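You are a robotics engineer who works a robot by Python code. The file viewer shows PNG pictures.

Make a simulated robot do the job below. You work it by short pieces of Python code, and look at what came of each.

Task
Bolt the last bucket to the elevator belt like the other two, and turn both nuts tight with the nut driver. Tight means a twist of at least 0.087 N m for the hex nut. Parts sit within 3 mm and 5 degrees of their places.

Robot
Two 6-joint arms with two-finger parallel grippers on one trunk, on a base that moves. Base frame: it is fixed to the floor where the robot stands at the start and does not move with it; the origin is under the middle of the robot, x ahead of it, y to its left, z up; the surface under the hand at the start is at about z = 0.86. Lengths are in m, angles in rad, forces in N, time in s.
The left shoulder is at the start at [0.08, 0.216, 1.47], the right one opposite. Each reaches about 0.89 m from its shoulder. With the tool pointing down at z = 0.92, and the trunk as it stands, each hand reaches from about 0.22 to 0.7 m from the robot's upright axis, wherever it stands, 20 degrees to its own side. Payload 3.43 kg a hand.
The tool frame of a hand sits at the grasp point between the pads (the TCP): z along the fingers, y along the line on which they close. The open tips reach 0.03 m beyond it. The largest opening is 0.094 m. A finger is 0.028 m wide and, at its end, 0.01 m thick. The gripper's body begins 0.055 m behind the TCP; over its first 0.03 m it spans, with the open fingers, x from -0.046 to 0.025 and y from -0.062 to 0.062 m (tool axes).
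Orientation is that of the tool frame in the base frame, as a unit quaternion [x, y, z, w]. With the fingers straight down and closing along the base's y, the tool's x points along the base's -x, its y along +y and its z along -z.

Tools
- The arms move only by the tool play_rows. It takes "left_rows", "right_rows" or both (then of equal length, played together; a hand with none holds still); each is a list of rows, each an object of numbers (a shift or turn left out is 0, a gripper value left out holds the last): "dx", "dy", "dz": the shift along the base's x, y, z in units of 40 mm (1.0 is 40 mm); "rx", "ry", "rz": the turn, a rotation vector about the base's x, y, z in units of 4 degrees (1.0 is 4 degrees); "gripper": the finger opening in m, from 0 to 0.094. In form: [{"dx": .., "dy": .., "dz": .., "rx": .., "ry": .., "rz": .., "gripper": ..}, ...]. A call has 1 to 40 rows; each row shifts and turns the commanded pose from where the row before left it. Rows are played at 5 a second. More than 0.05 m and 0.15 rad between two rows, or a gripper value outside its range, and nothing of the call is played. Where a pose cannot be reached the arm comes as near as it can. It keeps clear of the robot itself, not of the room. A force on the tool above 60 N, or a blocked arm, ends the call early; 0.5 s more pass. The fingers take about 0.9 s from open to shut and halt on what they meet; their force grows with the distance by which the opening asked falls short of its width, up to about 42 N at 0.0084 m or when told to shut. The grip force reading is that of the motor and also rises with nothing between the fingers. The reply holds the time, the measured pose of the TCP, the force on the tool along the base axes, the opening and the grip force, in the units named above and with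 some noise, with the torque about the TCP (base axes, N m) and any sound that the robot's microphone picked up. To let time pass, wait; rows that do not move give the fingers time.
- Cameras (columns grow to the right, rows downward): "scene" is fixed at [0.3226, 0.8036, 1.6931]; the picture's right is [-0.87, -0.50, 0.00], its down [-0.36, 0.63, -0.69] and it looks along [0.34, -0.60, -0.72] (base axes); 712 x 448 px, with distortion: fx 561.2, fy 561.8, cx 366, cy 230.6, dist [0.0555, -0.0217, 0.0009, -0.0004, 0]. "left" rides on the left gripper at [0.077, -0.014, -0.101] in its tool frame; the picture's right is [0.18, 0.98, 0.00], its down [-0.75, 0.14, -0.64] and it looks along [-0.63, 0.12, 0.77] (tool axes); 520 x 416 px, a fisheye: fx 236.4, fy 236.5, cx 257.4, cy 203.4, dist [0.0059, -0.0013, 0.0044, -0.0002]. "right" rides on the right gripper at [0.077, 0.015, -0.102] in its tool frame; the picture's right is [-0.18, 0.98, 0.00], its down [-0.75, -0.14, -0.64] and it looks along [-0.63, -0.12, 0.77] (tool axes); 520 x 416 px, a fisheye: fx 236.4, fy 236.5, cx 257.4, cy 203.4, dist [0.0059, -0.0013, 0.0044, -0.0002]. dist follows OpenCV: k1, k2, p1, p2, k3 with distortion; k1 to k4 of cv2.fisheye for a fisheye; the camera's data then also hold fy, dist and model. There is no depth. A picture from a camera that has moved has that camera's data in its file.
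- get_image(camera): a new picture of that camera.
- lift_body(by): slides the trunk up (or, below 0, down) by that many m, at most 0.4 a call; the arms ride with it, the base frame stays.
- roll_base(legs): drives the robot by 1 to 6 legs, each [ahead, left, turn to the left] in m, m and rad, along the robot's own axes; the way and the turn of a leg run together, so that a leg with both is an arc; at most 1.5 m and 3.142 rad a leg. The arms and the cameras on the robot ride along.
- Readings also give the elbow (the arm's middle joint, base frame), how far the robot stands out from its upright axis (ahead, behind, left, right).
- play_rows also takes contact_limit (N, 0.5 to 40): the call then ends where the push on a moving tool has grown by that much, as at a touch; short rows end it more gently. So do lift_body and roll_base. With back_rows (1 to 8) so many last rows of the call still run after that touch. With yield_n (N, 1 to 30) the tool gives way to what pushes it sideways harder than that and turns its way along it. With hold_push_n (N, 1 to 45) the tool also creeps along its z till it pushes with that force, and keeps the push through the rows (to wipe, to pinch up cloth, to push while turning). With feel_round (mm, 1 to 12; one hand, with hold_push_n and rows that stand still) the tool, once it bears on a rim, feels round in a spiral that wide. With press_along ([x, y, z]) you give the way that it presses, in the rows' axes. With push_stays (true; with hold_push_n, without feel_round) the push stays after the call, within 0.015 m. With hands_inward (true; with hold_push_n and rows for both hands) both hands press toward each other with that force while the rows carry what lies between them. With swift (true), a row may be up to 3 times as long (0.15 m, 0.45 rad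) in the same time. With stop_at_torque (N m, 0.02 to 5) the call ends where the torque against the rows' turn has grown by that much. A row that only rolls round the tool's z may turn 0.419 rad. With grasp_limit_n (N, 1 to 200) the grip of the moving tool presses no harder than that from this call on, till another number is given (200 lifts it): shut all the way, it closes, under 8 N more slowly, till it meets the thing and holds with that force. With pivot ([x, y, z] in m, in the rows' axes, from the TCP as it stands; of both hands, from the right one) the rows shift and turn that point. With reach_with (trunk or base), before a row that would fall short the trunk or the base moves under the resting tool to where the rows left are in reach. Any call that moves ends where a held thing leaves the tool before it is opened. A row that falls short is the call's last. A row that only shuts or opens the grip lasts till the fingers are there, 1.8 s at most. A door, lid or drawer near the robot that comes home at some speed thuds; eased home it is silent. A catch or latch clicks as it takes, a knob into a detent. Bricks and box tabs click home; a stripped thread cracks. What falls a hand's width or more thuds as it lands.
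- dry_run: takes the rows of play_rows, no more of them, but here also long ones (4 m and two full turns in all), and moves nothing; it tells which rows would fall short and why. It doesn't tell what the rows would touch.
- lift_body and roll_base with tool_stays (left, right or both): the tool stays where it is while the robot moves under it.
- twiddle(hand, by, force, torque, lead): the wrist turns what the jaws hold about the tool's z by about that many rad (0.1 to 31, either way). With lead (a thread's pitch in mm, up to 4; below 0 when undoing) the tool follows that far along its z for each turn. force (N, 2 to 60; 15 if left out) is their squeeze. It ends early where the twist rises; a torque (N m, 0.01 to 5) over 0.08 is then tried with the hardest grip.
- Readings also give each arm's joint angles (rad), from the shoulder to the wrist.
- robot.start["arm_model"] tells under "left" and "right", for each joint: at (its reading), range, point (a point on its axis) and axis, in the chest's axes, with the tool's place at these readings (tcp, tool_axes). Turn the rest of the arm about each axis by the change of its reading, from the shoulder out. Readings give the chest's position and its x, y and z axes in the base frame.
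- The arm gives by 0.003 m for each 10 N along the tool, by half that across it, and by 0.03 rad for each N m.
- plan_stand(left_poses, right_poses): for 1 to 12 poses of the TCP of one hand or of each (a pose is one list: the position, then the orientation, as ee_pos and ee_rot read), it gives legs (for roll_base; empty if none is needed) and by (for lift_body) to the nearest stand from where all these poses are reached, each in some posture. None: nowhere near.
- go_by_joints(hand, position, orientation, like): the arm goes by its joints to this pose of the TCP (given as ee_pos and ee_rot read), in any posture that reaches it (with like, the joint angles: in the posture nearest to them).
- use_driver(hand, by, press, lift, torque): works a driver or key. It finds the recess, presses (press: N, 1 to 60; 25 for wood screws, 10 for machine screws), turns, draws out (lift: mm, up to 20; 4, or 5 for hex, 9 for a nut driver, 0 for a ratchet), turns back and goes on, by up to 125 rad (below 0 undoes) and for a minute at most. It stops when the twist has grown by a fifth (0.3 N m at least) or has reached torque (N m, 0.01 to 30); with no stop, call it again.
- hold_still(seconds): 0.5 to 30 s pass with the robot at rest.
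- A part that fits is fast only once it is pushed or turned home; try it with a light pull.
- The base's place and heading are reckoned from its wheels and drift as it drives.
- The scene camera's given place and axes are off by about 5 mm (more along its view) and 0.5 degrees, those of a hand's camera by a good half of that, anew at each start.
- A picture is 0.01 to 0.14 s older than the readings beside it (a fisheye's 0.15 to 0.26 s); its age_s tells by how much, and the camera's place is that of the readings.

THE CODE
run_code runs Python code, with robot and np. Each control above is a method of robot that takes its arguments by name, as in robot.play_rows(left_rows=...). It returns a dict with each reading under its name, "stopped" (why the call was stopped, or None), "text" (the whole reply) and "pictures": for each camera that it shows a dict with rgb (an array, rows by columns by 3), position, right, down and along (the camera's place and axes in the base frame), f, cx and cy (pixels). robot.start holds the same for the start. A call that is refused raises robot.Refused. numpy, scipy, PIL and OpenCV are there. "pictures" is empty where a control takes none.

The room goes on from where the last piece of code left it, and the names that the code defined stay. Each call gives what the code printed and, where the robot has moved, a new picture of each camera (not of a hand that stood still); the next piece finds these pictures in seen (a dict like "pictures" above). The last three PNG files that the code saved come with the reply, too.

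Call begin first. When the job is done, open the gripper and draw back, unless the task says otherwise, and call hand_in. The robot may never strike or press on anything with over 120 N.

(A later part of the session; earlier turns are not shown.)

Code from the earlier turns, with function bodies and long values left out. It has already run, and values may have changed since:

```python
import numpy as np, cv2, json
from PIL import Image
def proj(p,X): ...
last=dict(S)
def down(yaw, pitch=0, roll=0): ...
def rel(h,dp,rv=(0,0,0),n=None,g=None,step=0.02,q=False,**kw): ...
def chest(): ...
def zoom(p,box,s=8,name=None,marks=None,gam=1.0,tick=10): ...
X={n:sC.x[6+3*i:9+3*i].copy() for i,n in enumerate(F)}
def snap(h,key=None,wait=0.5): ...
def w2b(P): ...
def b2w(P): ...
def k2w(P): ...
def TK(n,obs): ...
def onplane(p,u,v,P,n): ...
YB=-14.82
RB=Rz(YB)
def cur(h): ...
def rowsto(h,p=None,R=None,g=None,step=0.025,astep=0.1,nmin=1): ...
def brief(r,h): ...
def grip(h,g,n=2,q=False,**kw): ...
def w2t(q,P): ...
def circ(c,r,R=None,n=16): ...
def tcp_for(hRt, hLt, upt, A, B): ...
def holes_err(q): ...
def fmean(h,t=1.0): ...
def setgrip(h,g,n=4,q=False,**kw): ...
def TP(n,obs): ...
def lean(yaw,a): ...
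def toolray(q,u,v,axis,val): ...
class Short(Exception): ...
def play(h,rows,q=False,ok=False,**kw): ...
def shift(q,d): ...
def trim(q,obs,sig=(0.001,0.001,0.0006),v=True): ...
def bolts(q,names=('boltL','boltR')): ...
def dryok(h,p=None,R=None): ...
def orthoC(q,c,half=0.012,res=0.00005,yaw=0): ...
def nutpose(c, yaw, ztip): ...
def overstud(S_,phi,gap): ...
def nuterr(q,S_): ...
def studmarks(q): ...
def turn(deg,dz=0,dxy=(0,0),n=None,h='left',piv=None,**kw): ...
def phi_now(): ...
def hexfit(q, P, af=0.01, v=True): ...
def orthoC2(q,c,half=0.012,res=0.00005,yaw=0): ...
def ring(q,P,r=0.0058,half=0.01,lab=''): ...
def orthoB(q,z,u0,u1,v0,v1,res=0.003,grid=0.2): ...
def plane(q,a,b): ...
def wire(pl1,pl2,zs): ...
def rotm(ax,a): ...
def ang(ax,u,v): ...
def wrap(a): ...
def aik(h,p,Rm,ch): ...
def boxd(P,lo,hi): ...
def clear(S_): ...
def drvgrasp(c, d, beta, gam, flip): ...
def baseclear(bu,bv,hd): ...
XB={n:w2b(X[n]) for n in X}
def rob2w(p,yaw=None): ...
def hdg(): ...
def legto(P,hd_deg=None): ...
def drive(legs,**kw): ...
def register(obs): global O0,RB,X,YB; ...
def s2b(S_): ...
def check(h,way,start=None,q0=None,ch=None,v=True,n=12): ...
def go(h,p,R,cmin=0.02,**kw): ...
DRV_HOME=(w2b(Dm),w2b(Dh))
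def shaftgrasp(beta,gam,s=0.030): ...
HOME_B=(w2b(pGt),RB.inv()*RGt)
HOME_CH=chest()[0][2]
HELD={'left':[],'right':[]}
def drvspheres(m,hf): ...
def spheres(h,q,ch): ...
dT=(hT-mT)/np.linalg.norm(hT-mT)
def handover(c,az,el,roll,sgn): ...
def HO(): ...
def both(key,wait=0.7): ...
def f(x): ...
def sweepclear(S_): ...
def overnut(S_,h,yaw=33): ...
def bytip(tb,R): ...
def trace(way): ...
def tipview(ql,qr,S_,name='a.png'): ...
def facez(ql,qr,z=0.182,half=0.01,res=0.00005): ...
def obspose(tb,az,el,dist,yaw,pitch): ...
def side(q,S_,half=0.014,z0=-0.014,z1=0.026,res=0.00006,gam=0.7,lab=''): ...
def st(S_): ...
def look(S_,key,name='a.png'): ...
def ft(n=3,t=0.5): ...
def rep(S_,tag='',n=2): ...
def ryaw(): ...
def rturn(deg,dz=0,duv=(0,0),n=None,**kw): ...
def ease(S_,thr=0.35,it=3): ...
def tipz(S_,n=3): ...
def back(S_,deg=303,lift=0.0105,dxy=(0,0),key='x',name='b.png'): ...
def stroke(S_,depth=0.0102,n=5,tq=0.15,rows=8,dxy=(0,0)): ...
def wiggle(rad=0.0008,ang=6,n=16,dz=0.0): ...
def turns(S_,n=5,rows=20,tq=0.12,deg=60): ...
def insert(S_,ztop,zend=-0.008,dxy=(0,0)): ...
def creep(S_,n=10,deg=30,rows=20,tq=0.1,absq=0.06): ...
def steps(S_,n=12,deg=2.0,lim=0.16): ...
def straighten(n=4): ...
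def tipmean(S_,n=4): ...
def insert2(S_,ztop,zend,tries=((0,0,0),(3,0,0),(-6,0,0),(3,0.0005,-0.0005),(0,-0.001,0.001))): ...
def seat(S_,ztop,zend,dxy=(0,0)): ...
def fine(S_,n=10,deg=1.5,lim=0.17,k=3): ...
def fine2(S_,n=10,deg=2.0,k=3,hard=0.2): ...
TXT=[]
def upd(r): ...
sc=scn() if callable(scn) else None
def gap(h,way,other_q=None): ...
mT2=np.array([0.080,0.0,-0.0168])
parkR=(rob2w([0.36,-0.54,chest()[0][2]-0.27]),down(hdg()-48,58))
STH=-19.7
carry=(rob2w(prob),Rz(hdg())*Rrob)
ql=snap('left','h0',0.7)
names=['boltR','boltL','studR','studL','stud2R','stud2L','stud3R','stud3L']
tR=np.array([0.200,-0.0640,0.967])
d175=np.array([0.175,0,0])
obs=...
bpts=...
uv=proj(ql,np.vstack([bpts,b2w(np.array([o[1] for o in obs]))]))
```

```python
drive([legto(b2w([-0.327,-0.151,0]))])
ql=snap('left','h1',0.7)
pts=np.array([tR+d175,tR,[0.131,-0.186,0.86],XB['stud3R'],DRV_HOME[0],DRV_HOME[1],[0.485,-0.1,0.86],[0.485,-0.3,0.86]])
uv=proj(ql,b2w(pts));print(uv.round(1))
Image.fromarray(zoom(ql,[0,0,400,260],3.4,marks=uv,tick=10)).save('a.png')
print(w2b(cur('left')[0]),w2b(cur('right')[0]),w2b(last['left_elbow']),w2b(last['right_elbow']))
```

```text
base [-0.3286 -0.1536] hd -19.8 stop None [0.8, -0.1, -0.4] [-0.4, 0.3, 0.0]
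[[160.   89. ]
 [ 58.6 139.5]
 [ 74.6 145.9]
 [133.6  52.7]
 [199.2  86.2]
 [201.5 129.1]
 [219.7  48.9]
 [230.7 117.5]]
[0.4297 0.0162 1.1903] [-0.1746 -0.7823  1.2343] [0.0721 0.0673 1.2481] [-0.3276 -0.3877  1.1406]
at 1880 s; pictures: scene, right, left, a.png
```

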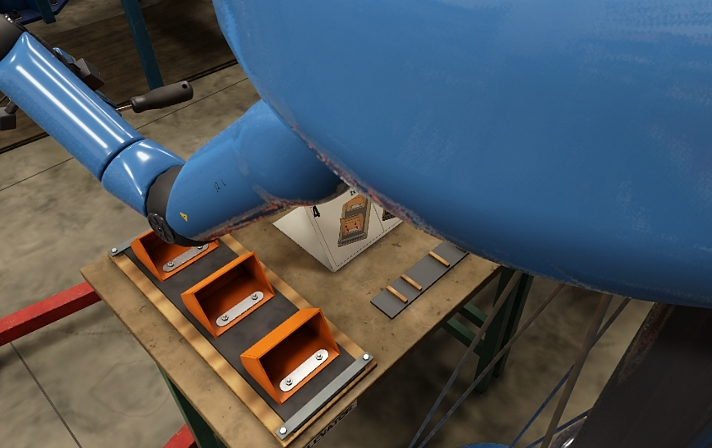

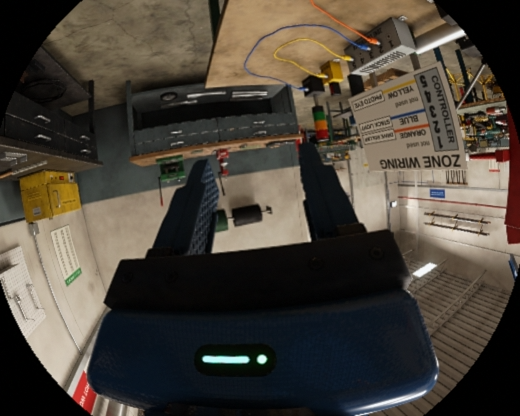

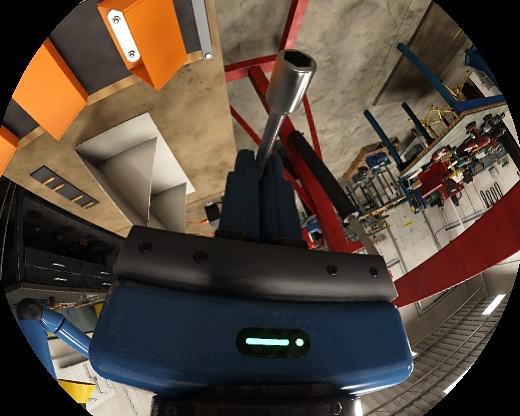

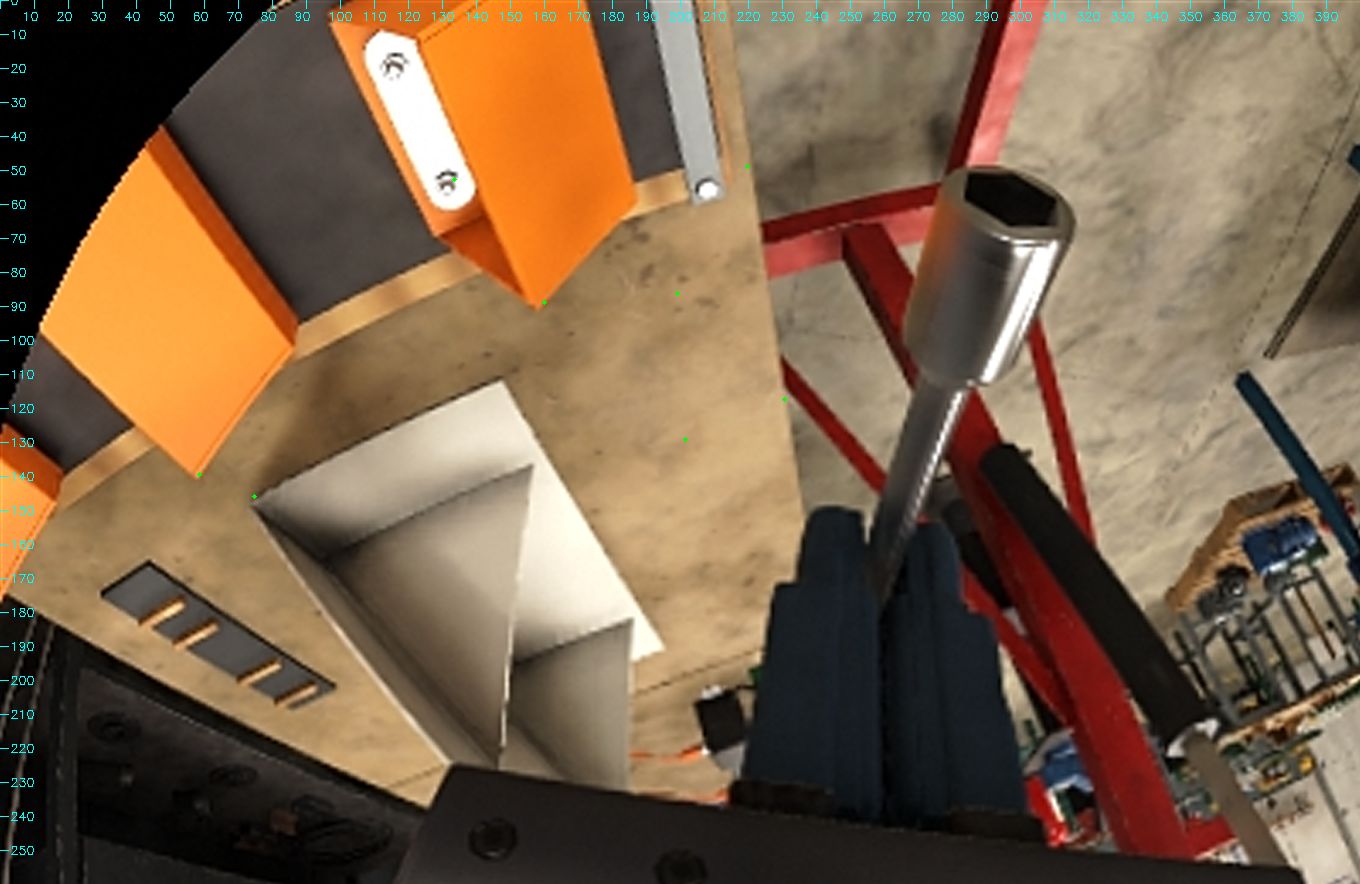

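```python
register([(ql,XB['stud3R'],np.array([131.8,53.3])),(ql,XB['stud3L'],np.array([115.8,19.0])),(ql,tR+d175,np.array([158.2,90.8])),(ql,tR,np.array([57.8,140.0]))])
RG=RB*HOME_B[1];pG=b2w(HOME_B[0]+np.array([0,0.008,0.001]));preG=pG+RB.apply([0,0.015,0.05])
top=b2w([0.42,-0.19,1.16])
o=check('left',[(top,RG)]);qtop=o[-1][3]
cp,cR=chest();dz=HOME_CH-cp[2];print('dz',dz)
for f in np.linspace(0,1,7):
    ch=(cp+[0,0,dz*f],cR)
    print(round(f,2),np.round(clear(s2b(spheres('left',qtop,ch))),3),np.round(clear(s2b(spheres('right',last['right_joint angles'],ch))),3))
ch=(cp+[0,0,dz],cR)
o=check('left',[(preG,RG),(pG,RG)],start=(top+[0,0,dz],RG),q0=qtop,ch=ch)
A=s2b(spheres('right',last['right_joint angles'],ch));print('right lowest',(A[:,2]-A[:,3]).min(),'max u',(A[:,0]+A[:,3]).max())
```

```text
shift mm [-2.7491  0.5417] deg -0.058358870029947135 res [ 0.1  0.4  0.2  0.2 -0.  -0.8 -0.4  0.4]
base [-0.3255 -0.1538] hd -19.8
  margin 0.24 jump 0.06 clear board/buckets/bench [0.098 0.167 0.264] q [ 0.17  0.85  0.    0.98  0.53 -1.72 -1.48]
dz -0.18099999999999983
0.0 [0.098 0.169 0.264] [0.437 0.411 0.306]
0.17 [0.094 0.14  0.234] [0.423 0.4   0.284]
0.33 [0.078 0.113 0.204] [0.408 0.392 0.263]
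0.5 [0.069 0.087 0.173] [0.394 0.385 0.244]
0.67 [0.068 0.065 0.143] [0.379 0.381 0.226]
0.83 [0.075 0.05  0.113] [0.365 0.378 0.211]
1.0 [0.071 0.04  0.083] [0.351 0.377 0.198]
  margin 0.30 jump 0.01 clear board/buckets/bench [0.048 0.017 0.051] q [ 0.12  0.84  0.    0.89  0.52 -1.61 -1.49]
  margin 0.41 jump 0.02 clear board/buckets/bench [0.04  0.007 0.001] q [ 0.1   0.87  0.    0.67  0.52 -1.44 -1.56]
right lowest 0.8945551743664841 max u -0.12418126892368103
at 1880 s; pictures: none, as the robot has not moved
```

```python
qg=o[-1][3];A=s2b(spheres('left',qg,ch))
d=boxd(A[:,:3],[-0.02,-0.066,0.86],[0.44,0.066,0.966])-A[:,3]
for i in np.argsort(d)[:6]: print(i,len(A),A[i].round(3),d[i].round(3))
go('left',top,RG,step=0.015,astep=0.06)
```

```text
15 21 [ 0.433 -0.109  0.956  0.032] 0.011
5 21 [ 0.211 -0.077  1.08   0.055] 0.059
6 21 [ 0.253 -0.088  1.079  0.054] 0.061
12 21 [ 0.418 -0.167  1.014  0.048] 0.063
7 21 [ 0.294 -0.099  1.078  0.052] 0.064
8 21 [ 0.336 -0.11   1.076  0.051] 0.068
  margin 0.24 jump 0.06 clear board/buckets/bench [0.098 0.167 0.264] q [ 0.17  0.85  0.    0.98  0.53 -1.72 -1.48]
left t1883.8 pos [1.0068 0.1569 1.1592] z [-0.134 -0.489 -0.862] y [ 0.91  -0.405  0.089] F [0.3, -0.1, -1.6] T [0.02, -0.01, -0.02] op 0.006 gf 42.2 stop: None
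at 1884 s; pictures: scene, left
```

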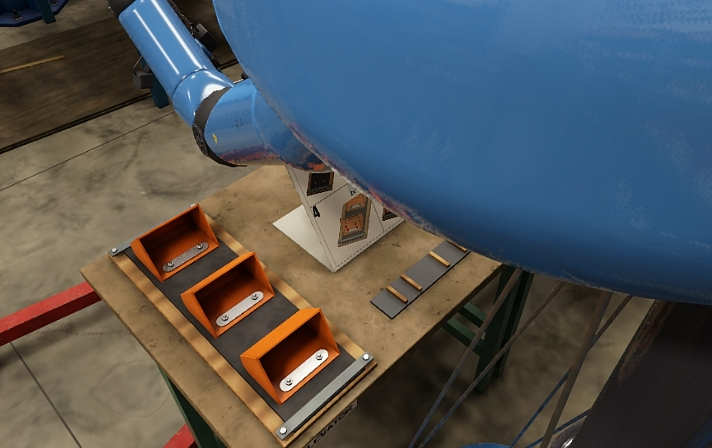

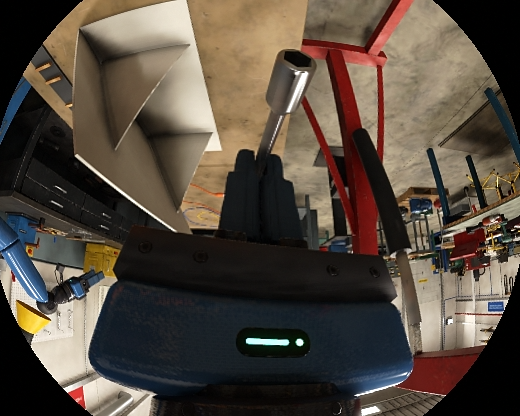

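```python
r=upd(robot.lift_body(by=-0.10,contact_limit=6));print(r['stopped'],w2b(cur('left')[0]),last['left_wrist_force'],last['right_wrist_force'])
assert not r['stopped']
r=upd(robot.lift_body(by=float(HOME_CH-chest()[0][2]),contact_limit=6));print(r['stopped'],w2b(cur('left')[0]),last['left_wrist_force'],last['right_wrist_force'],chest()[0])
ql=snap('left','h2',0.7)
pl_,Rl_=ql['tcp'];print('mouth',w2b(pl_+Rl_.apply(mT2)),'handle front',w2b(pl_+Rl_.apply(mT2+0.126*dT)),'end',w2b(pl_+Rl_.apply(mT2+0.225*dT)))
print(w2b(last['left_elbow']))
```

```text
None [ 0.4203 -0.1898  1.059 ] [-0.1, -0.1, -1.6] [0.1, 0.0, 0.0]
None [ 0.4211 -0.189   0.9765] [0.2, -0.2, -0.2] [-0.1, -0.2, 0.1] [0.2914 0.3739 1.3238]
mouth [ 0.4366 -0.1132  0.9507] handle front [ 0.4141 -0.2371  0.9558] end [ 0.3963 -0.3344  0.9598]
[ 0.1113 -0.0316  1.1093]
at 1897 s; pictures: scene, right, left
```

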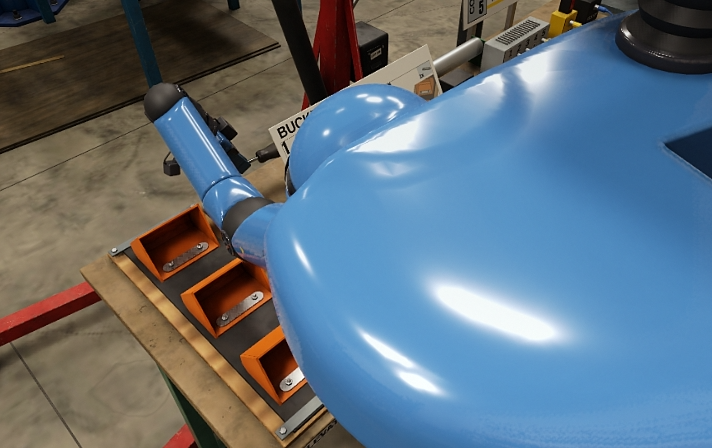

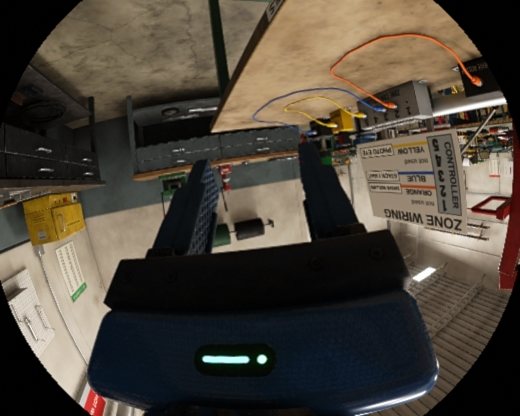

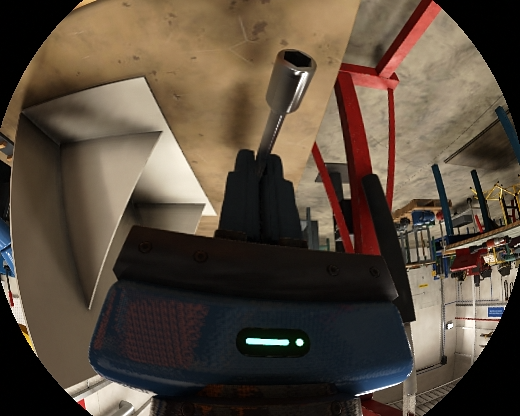

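```python
pG=b2w(HOME_B[0]+np.array([-0.002,0.004,0.0]))
go('left',pG+RB.apply([0,0.015,0.05]),RG,cmin=0.005,step=0.01,contact_limit=4,q=True)
go('left',pG+RB.apply([0,0.0,0.008]),RG,cmin=0.0,step=0.008,contact_limit=4,q=True)
print(fmean('left',0.7))
r=rel('left',[0,0,-0.013],n=20,contact_limit=2,ok=True)
ql=snap('left','h3',1.0)
pl_,Rl_=ql['tcp'];print(last['left_mean force'],last['left_wrist_torque'],'tcp',w2b(pl_),'mouth',w2b(pl_+Rl_.apply(mT2)),'handle front',w2b(pl_+Rl_.apply(mT2+0.126*dT)))
Image.fromarray(zoom(ql,[120,0,400,260],4)).save('a.png')
```

```text
margin 0.30 jump 0.01 clear board/buckets/bench [0.045 0.019 0.05 ] q [ 0.11  0.83  0.    0.9   0.52 -1.61 -1.48]
  margin 0.41 jump 0.02 clear board/buckets/bench [0.036 0.011 0.008] q [ 0.09  0.86  0.    0.72  0.52 -1.47 -1.53]
[ 0.23  0.35 -1.05]
left t1906.3 pos [0.9893 0.1101 0.8938] z [-0.138 -0.484 -0.864] y [ 0.91  -0.407  0.082] F [0.2, -0.1, -1.2] T [0.1, -0.03, 0.01] op 0.006 gf 41.9 stop: stopped in row 19 (left hand): the force on the tool changed by as much as was asked; the commanded pose now lies on the row's line, as far along as the tool got
   >> stopped in row 19 (left hand): the force on the tool changed by as much as was asked; the commanded pose now lies on the row's line, as far along as the tool got
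[0.09, -0.01, -1.14] [0.06, 0.0, -0.01] tcp [ 0.4143 -0.24    0.894 ] mouth [ 0.43   -0.1638  0.8686] handle front [ 0.4075 -0.2877  0.8735]
at 1907 s; pictures: scene, left, a.png
```

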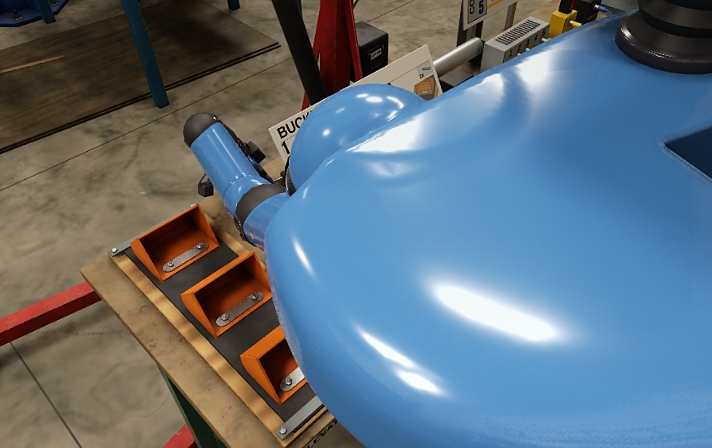

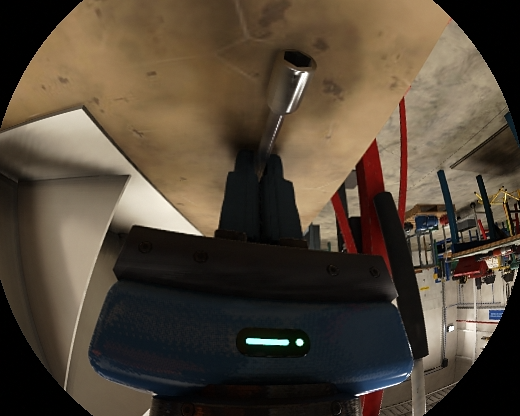

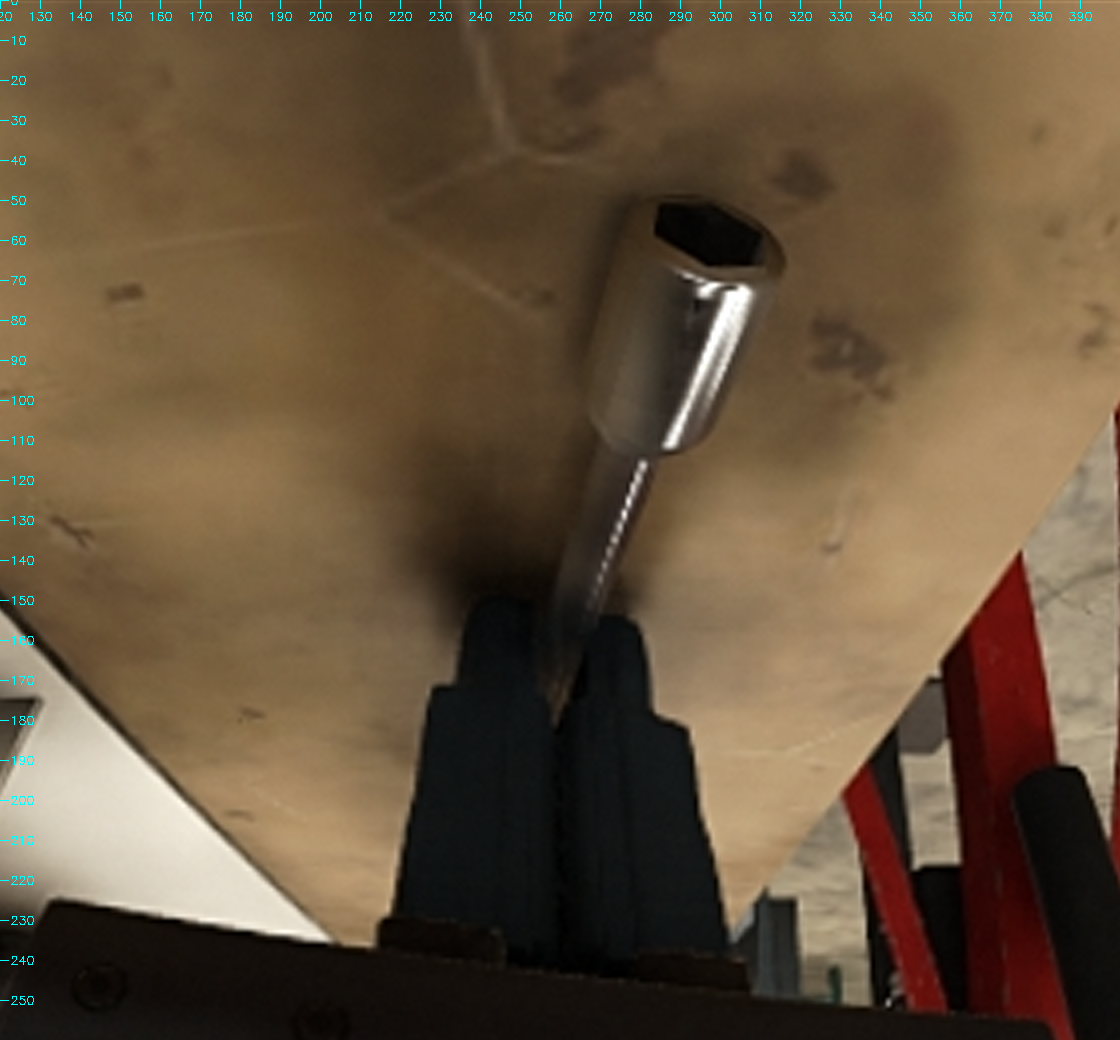

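```python
setgrip('left',0.012,6)
ql=snap('left','h4',1.0);print(last['left_mean force'])
rel('left',[0,0,0.002],n=1,q=True)
setgrip('left',0.022,5,q=True)
ql2=snap('left','h5',1.0)
rel('left',RB.apply([0,0.012,0.04]),n=8,q=True,contact_limit=4)
ql3=snap('left','h6',1.5)
Image.fromarray(np.hstack([zoom(q,[180,0,350,250],2.6,marks=proj(q,b2w(np.array(DRV_HOME)))) for q in (ql,ql2,ql3)])).save('a.png')
print([t for t in TXT if t[1]!='taken'][1:])
```

```text
left t1909.1 pos [0.9885 0.109  0.8941] z [-0.138 -0.485 -0.863] y [ 0.91  -0.406  0.082] F [0.73, 0.04, 0.93] T [-0.02, 0.0, 0.03] op 0.012 gf 0.0 stop: None
[0.95, 0.06, 1.1]
[(1906.3, "stopped in row 19 (left hand): the force on the tool changed by as much as was asked; the commanded pose now lies on the row's line, as far along as the tool got")]
at 1917 s; pictures: scene, left, a.png
```

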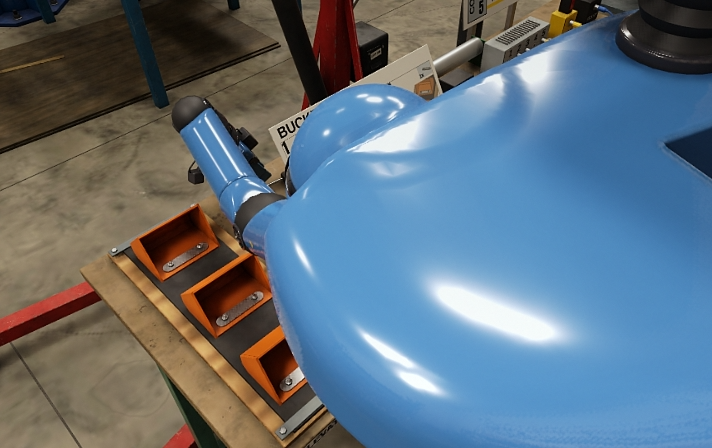

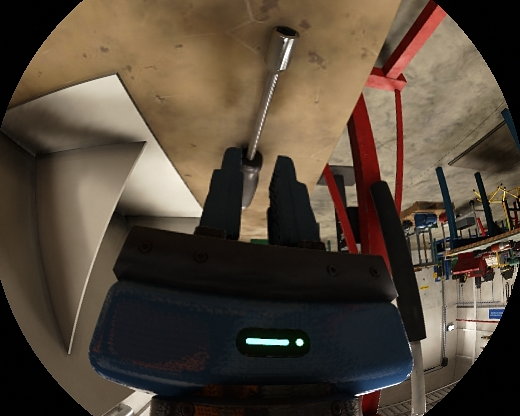

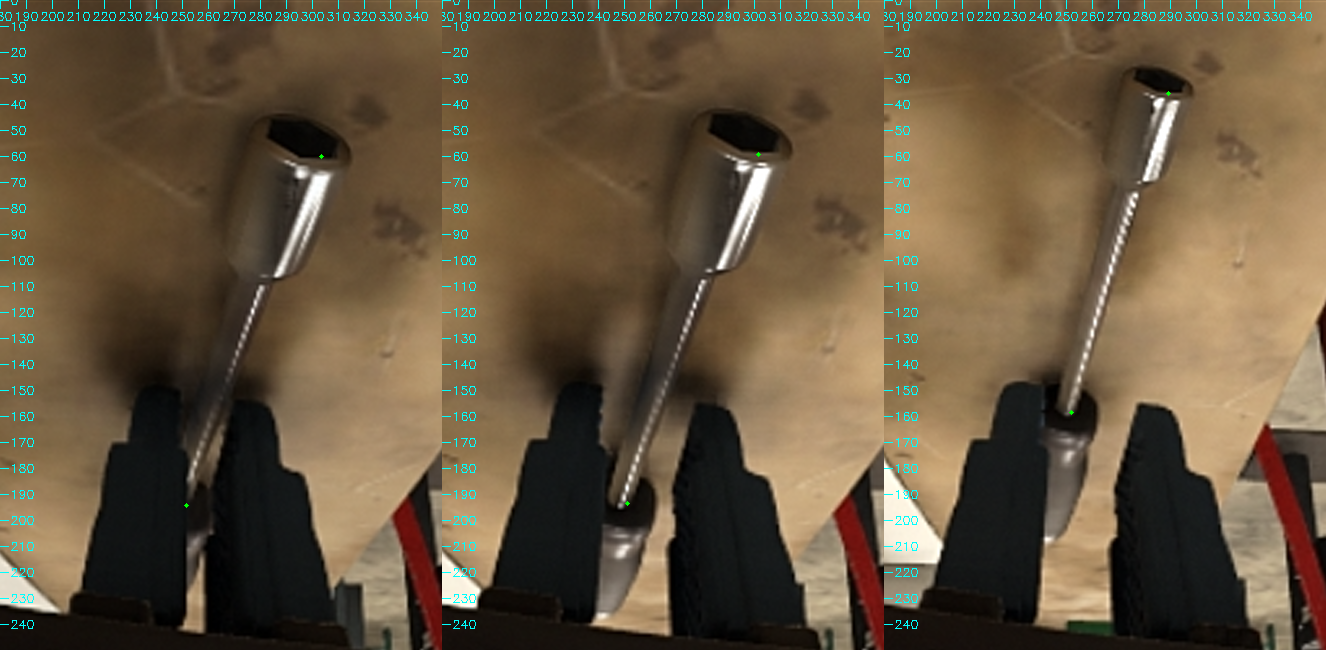

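```python
HELD['left']=[]
go('left',b2w([0.42,-0.19,0.978]),RG,cmin=0.005,step=0.012,contact_limit=5,q=True)
r=upd(robot.lift_body(by=0.175));print(r['stopped'],w2b(cur('left')[0]),chest()[0])
setgrip('left',0.094,5,q=True)
go('left',b2w([0.43,0.02,1.19]),lean(YB,22)*RG,step=0.02,q=True)
ql=snap('left','h7',0.7)
Image.fromarray(zoom(ql,[0,0,400,260],3.2,marks=proj(ql,b2w(np.array(DRV_HOME))),tick=20)).save('a.png')
drive([legto(b2w([-0.568,-0.117,0]))])
```

```text
margin 0.29 jump 0.01 clear board/buckets/bench [0.045 0.015 0.107] q [ 0.17  0.84  0.    0.98  0.53 -1.72 -1.48]
None [ 0.4198 -0.1896  1.1527] [0.2906 0.3738 1.4973]
  margin 0.23 jump 0.06 clear board/buckets/bench [0.115 0.209 0.315] q [ 0.53  0.68  0.    1.38  0.6  -1.76 -1.85]
base [-0.5638 -0.1137] hd -19.9 stop None [0.2, 0.4, 0.0] [-1.3, 0.3, -0.8]
at 1929 s; pictures: scene, right, left, a.png
```

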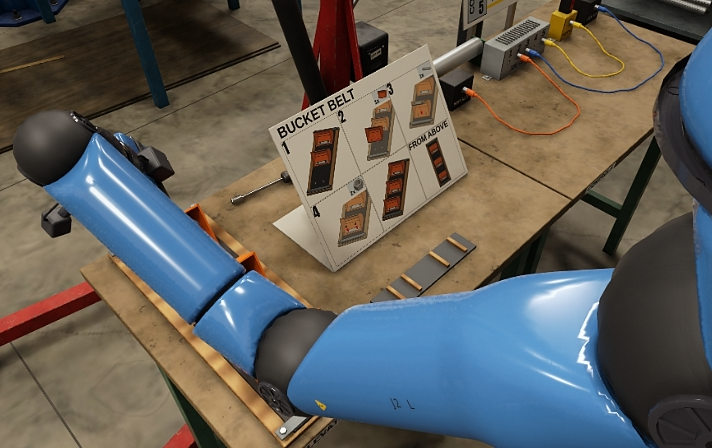

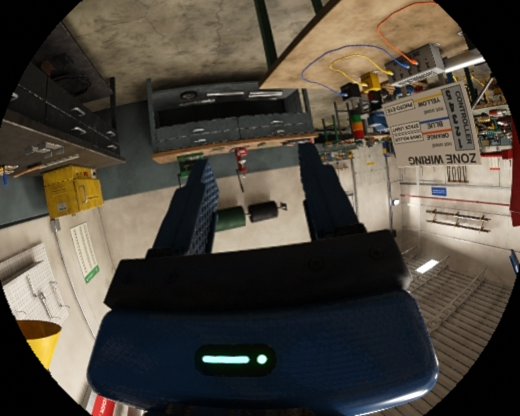

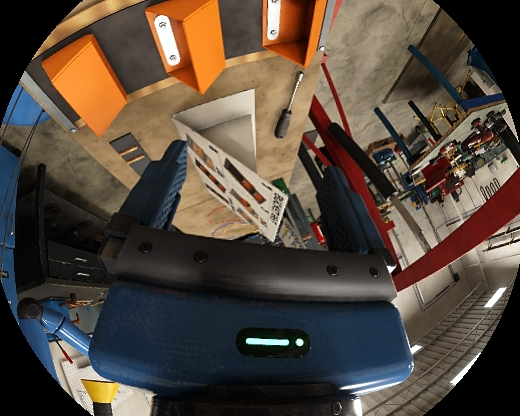

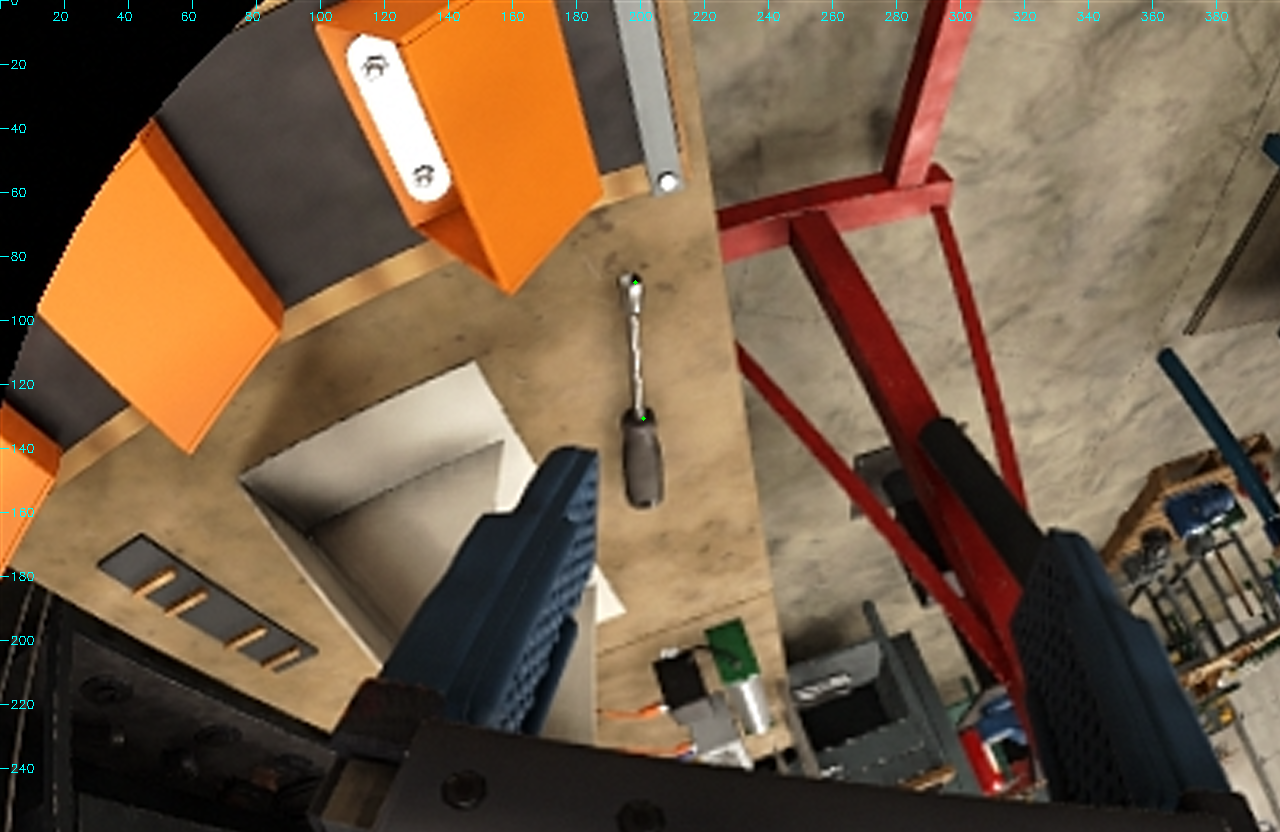

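```python
go('left',b2w([-0.02,0.02,1.10]),down(YB-10,20),step=0.02,q=True)
qf=snap('left','z0',0.7)
go('left',rob2w([0.36,0.22,1.18]),down(hdg()+10,20),step=0.02,q=True)
setgrip('right',0.094,4,q=True)
upd(robot.hold_still(seconds=2))
sc=robot.get_image(camera='scene')['pictures']['scene']['rgb']
Image.fromarray(np.vstack([robot.start['pictures']['scene']['rgb'],sc])).resize((1068,1344),Image.BICUBIC).save('a.png')
Image.fromarray(zoom(qf,[150,0,370,200],5)).save('b.png')
print(w2b(cur('left')[0]),w2b(cur('right')[0]),last['left_opening'],last['right_opening'],[t for t in TXT if t[1]!='taken'][2:])
```

```text
margin 0.16 jump 0.15 clear board/buckets/bench [0.285 0.175 0.281] q [ 0.27  0.05  0.    2.14  0.03 -1.84 -0.08]
  margin -0.18 jump 0.05 clear board/buckets/bench [0.321 0.178 0.283] q [-0.02 -0.11  0.    2.63 -0.08 -2.18  0.14]
Traceback (most recent call last):
  File "code173", line 4, in <module>
    go('left',rob2w([0.36,0.22,1.18]),down(hdg()+10,20),step=0.02,q=True)
    ~~^^^^^^^^^^^^^^^^^^^^^^^^^^^^^^^^^^^^^^^^^^^^^^^^^^^^^^^^^^^^^^^^^^^
  File "code75", line 17, in go
    assert mm>0.0 and jump<0.8 and cl.min()>cmin,'path check'
           ^^^^^^^^^^^^^^^^^^^^^^^^^^^^^^^^^^^^^
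AssertionError: path check
at 1934 s; pictures: scene, right, left
```

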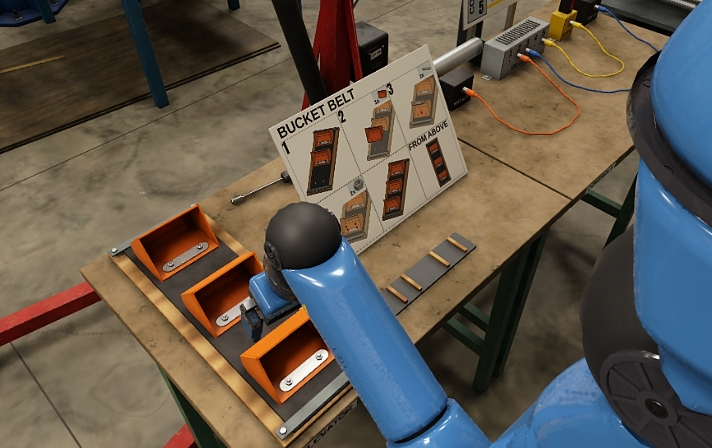

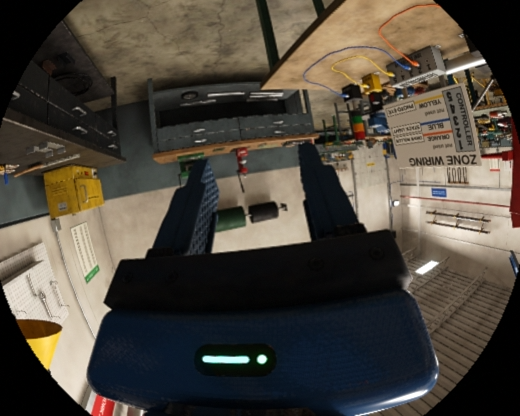

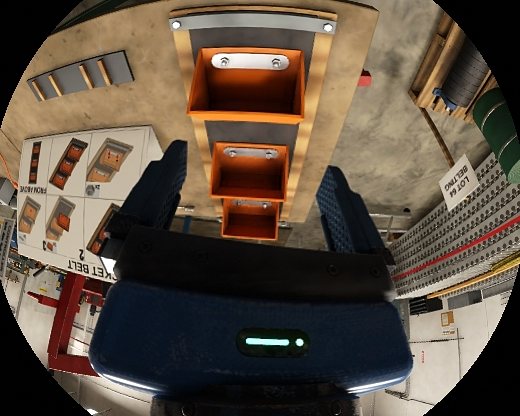

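```python
go('left',b2w([-0.12,0.27,1.15]),down(YB+25,35),step=0.02,q=True)
setgrip('right',0.094,4,q=True)
upd(robot.hold_still(seconds=2))
sc=robot.get_image(camera='scene')['pictures']['scene']['rgb']
Image.fromarray(np.vstack([robot.start['pictures']['scene']['rgb'],sc])).resize((1068,1344),Image.BICUBIC).save('a.png')
Image.fromarray(zoom(qf,[150,0,370,220],5)).save('b.png')
print(w2b(cur('left')[0]),w2b(cur('right')[0]),last['left_opening'],last['right_opening'],[t for t in TXT if t[1]!='taken'][2:])
```

```text
margin 0.13 jump 0.07 clear board/buckets/bench [0.329 0.176 0.28 ] q [ 1.05 -0.14  0.    2.43  0.15 -1.7  -0.2 ]
[-0.1199  0.2703  1.1511] [-0.4075 -0.7468  1.2261] 0.0938 0.094 []
at 1940 s; pictures: scene, right, left, a.png, b.png
```

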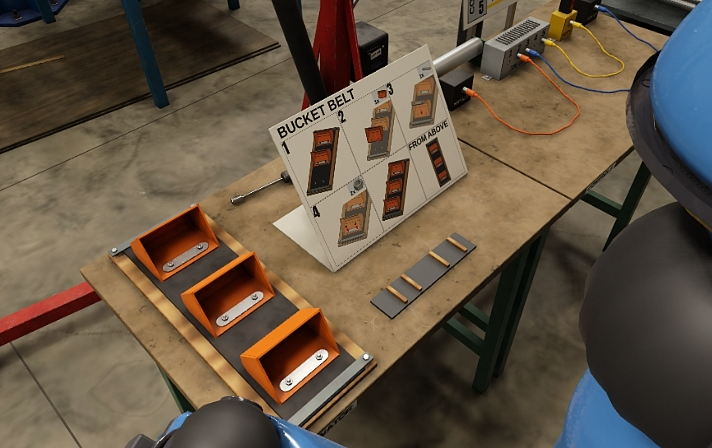

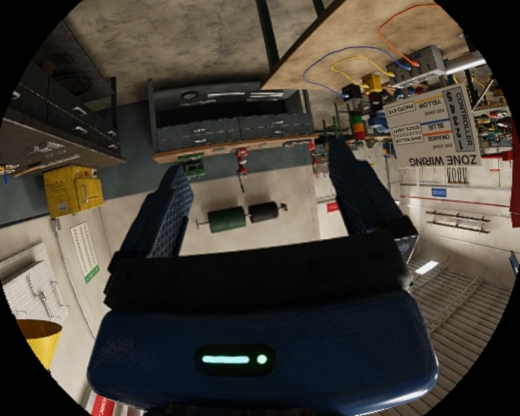

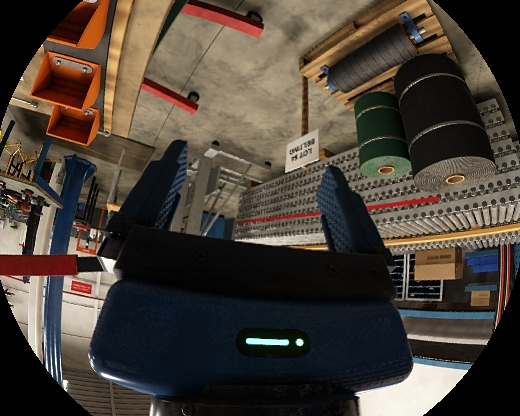

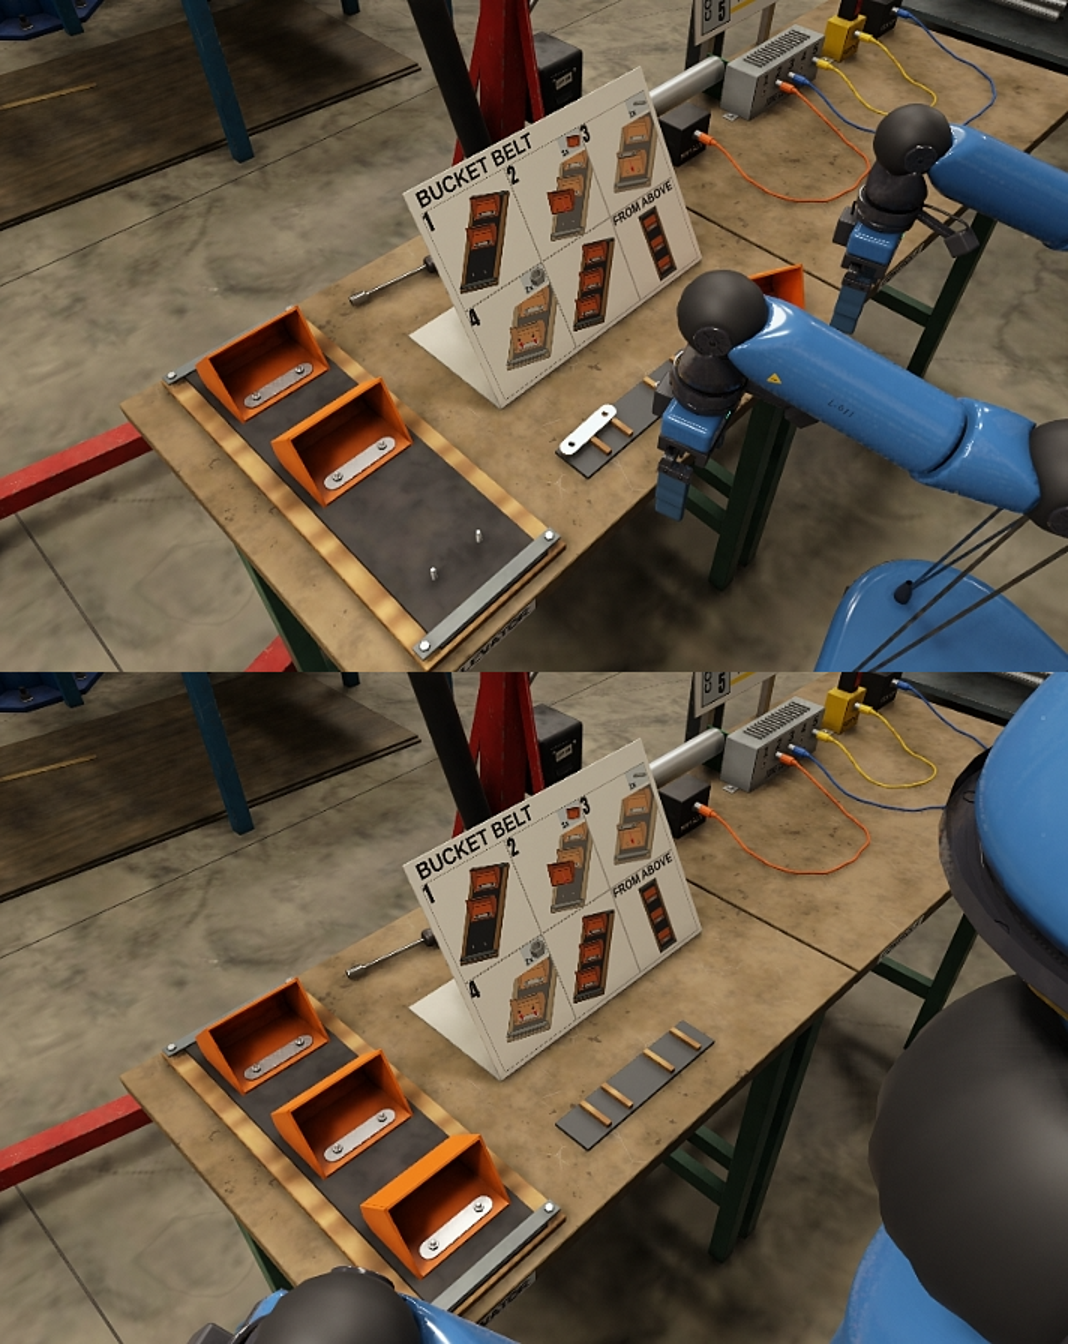

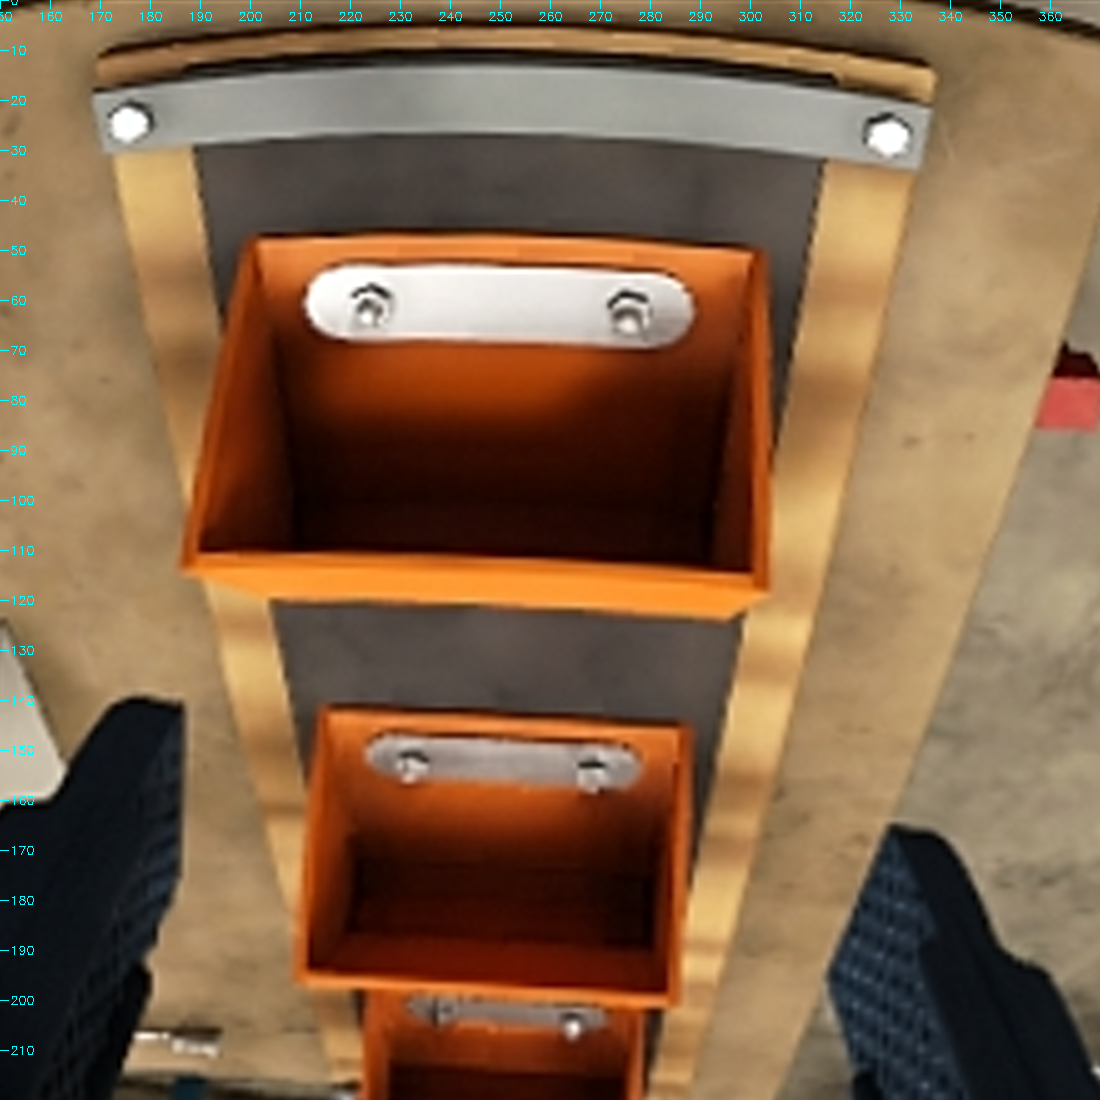

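Request:
hand_in()

```text
Handed in.
```

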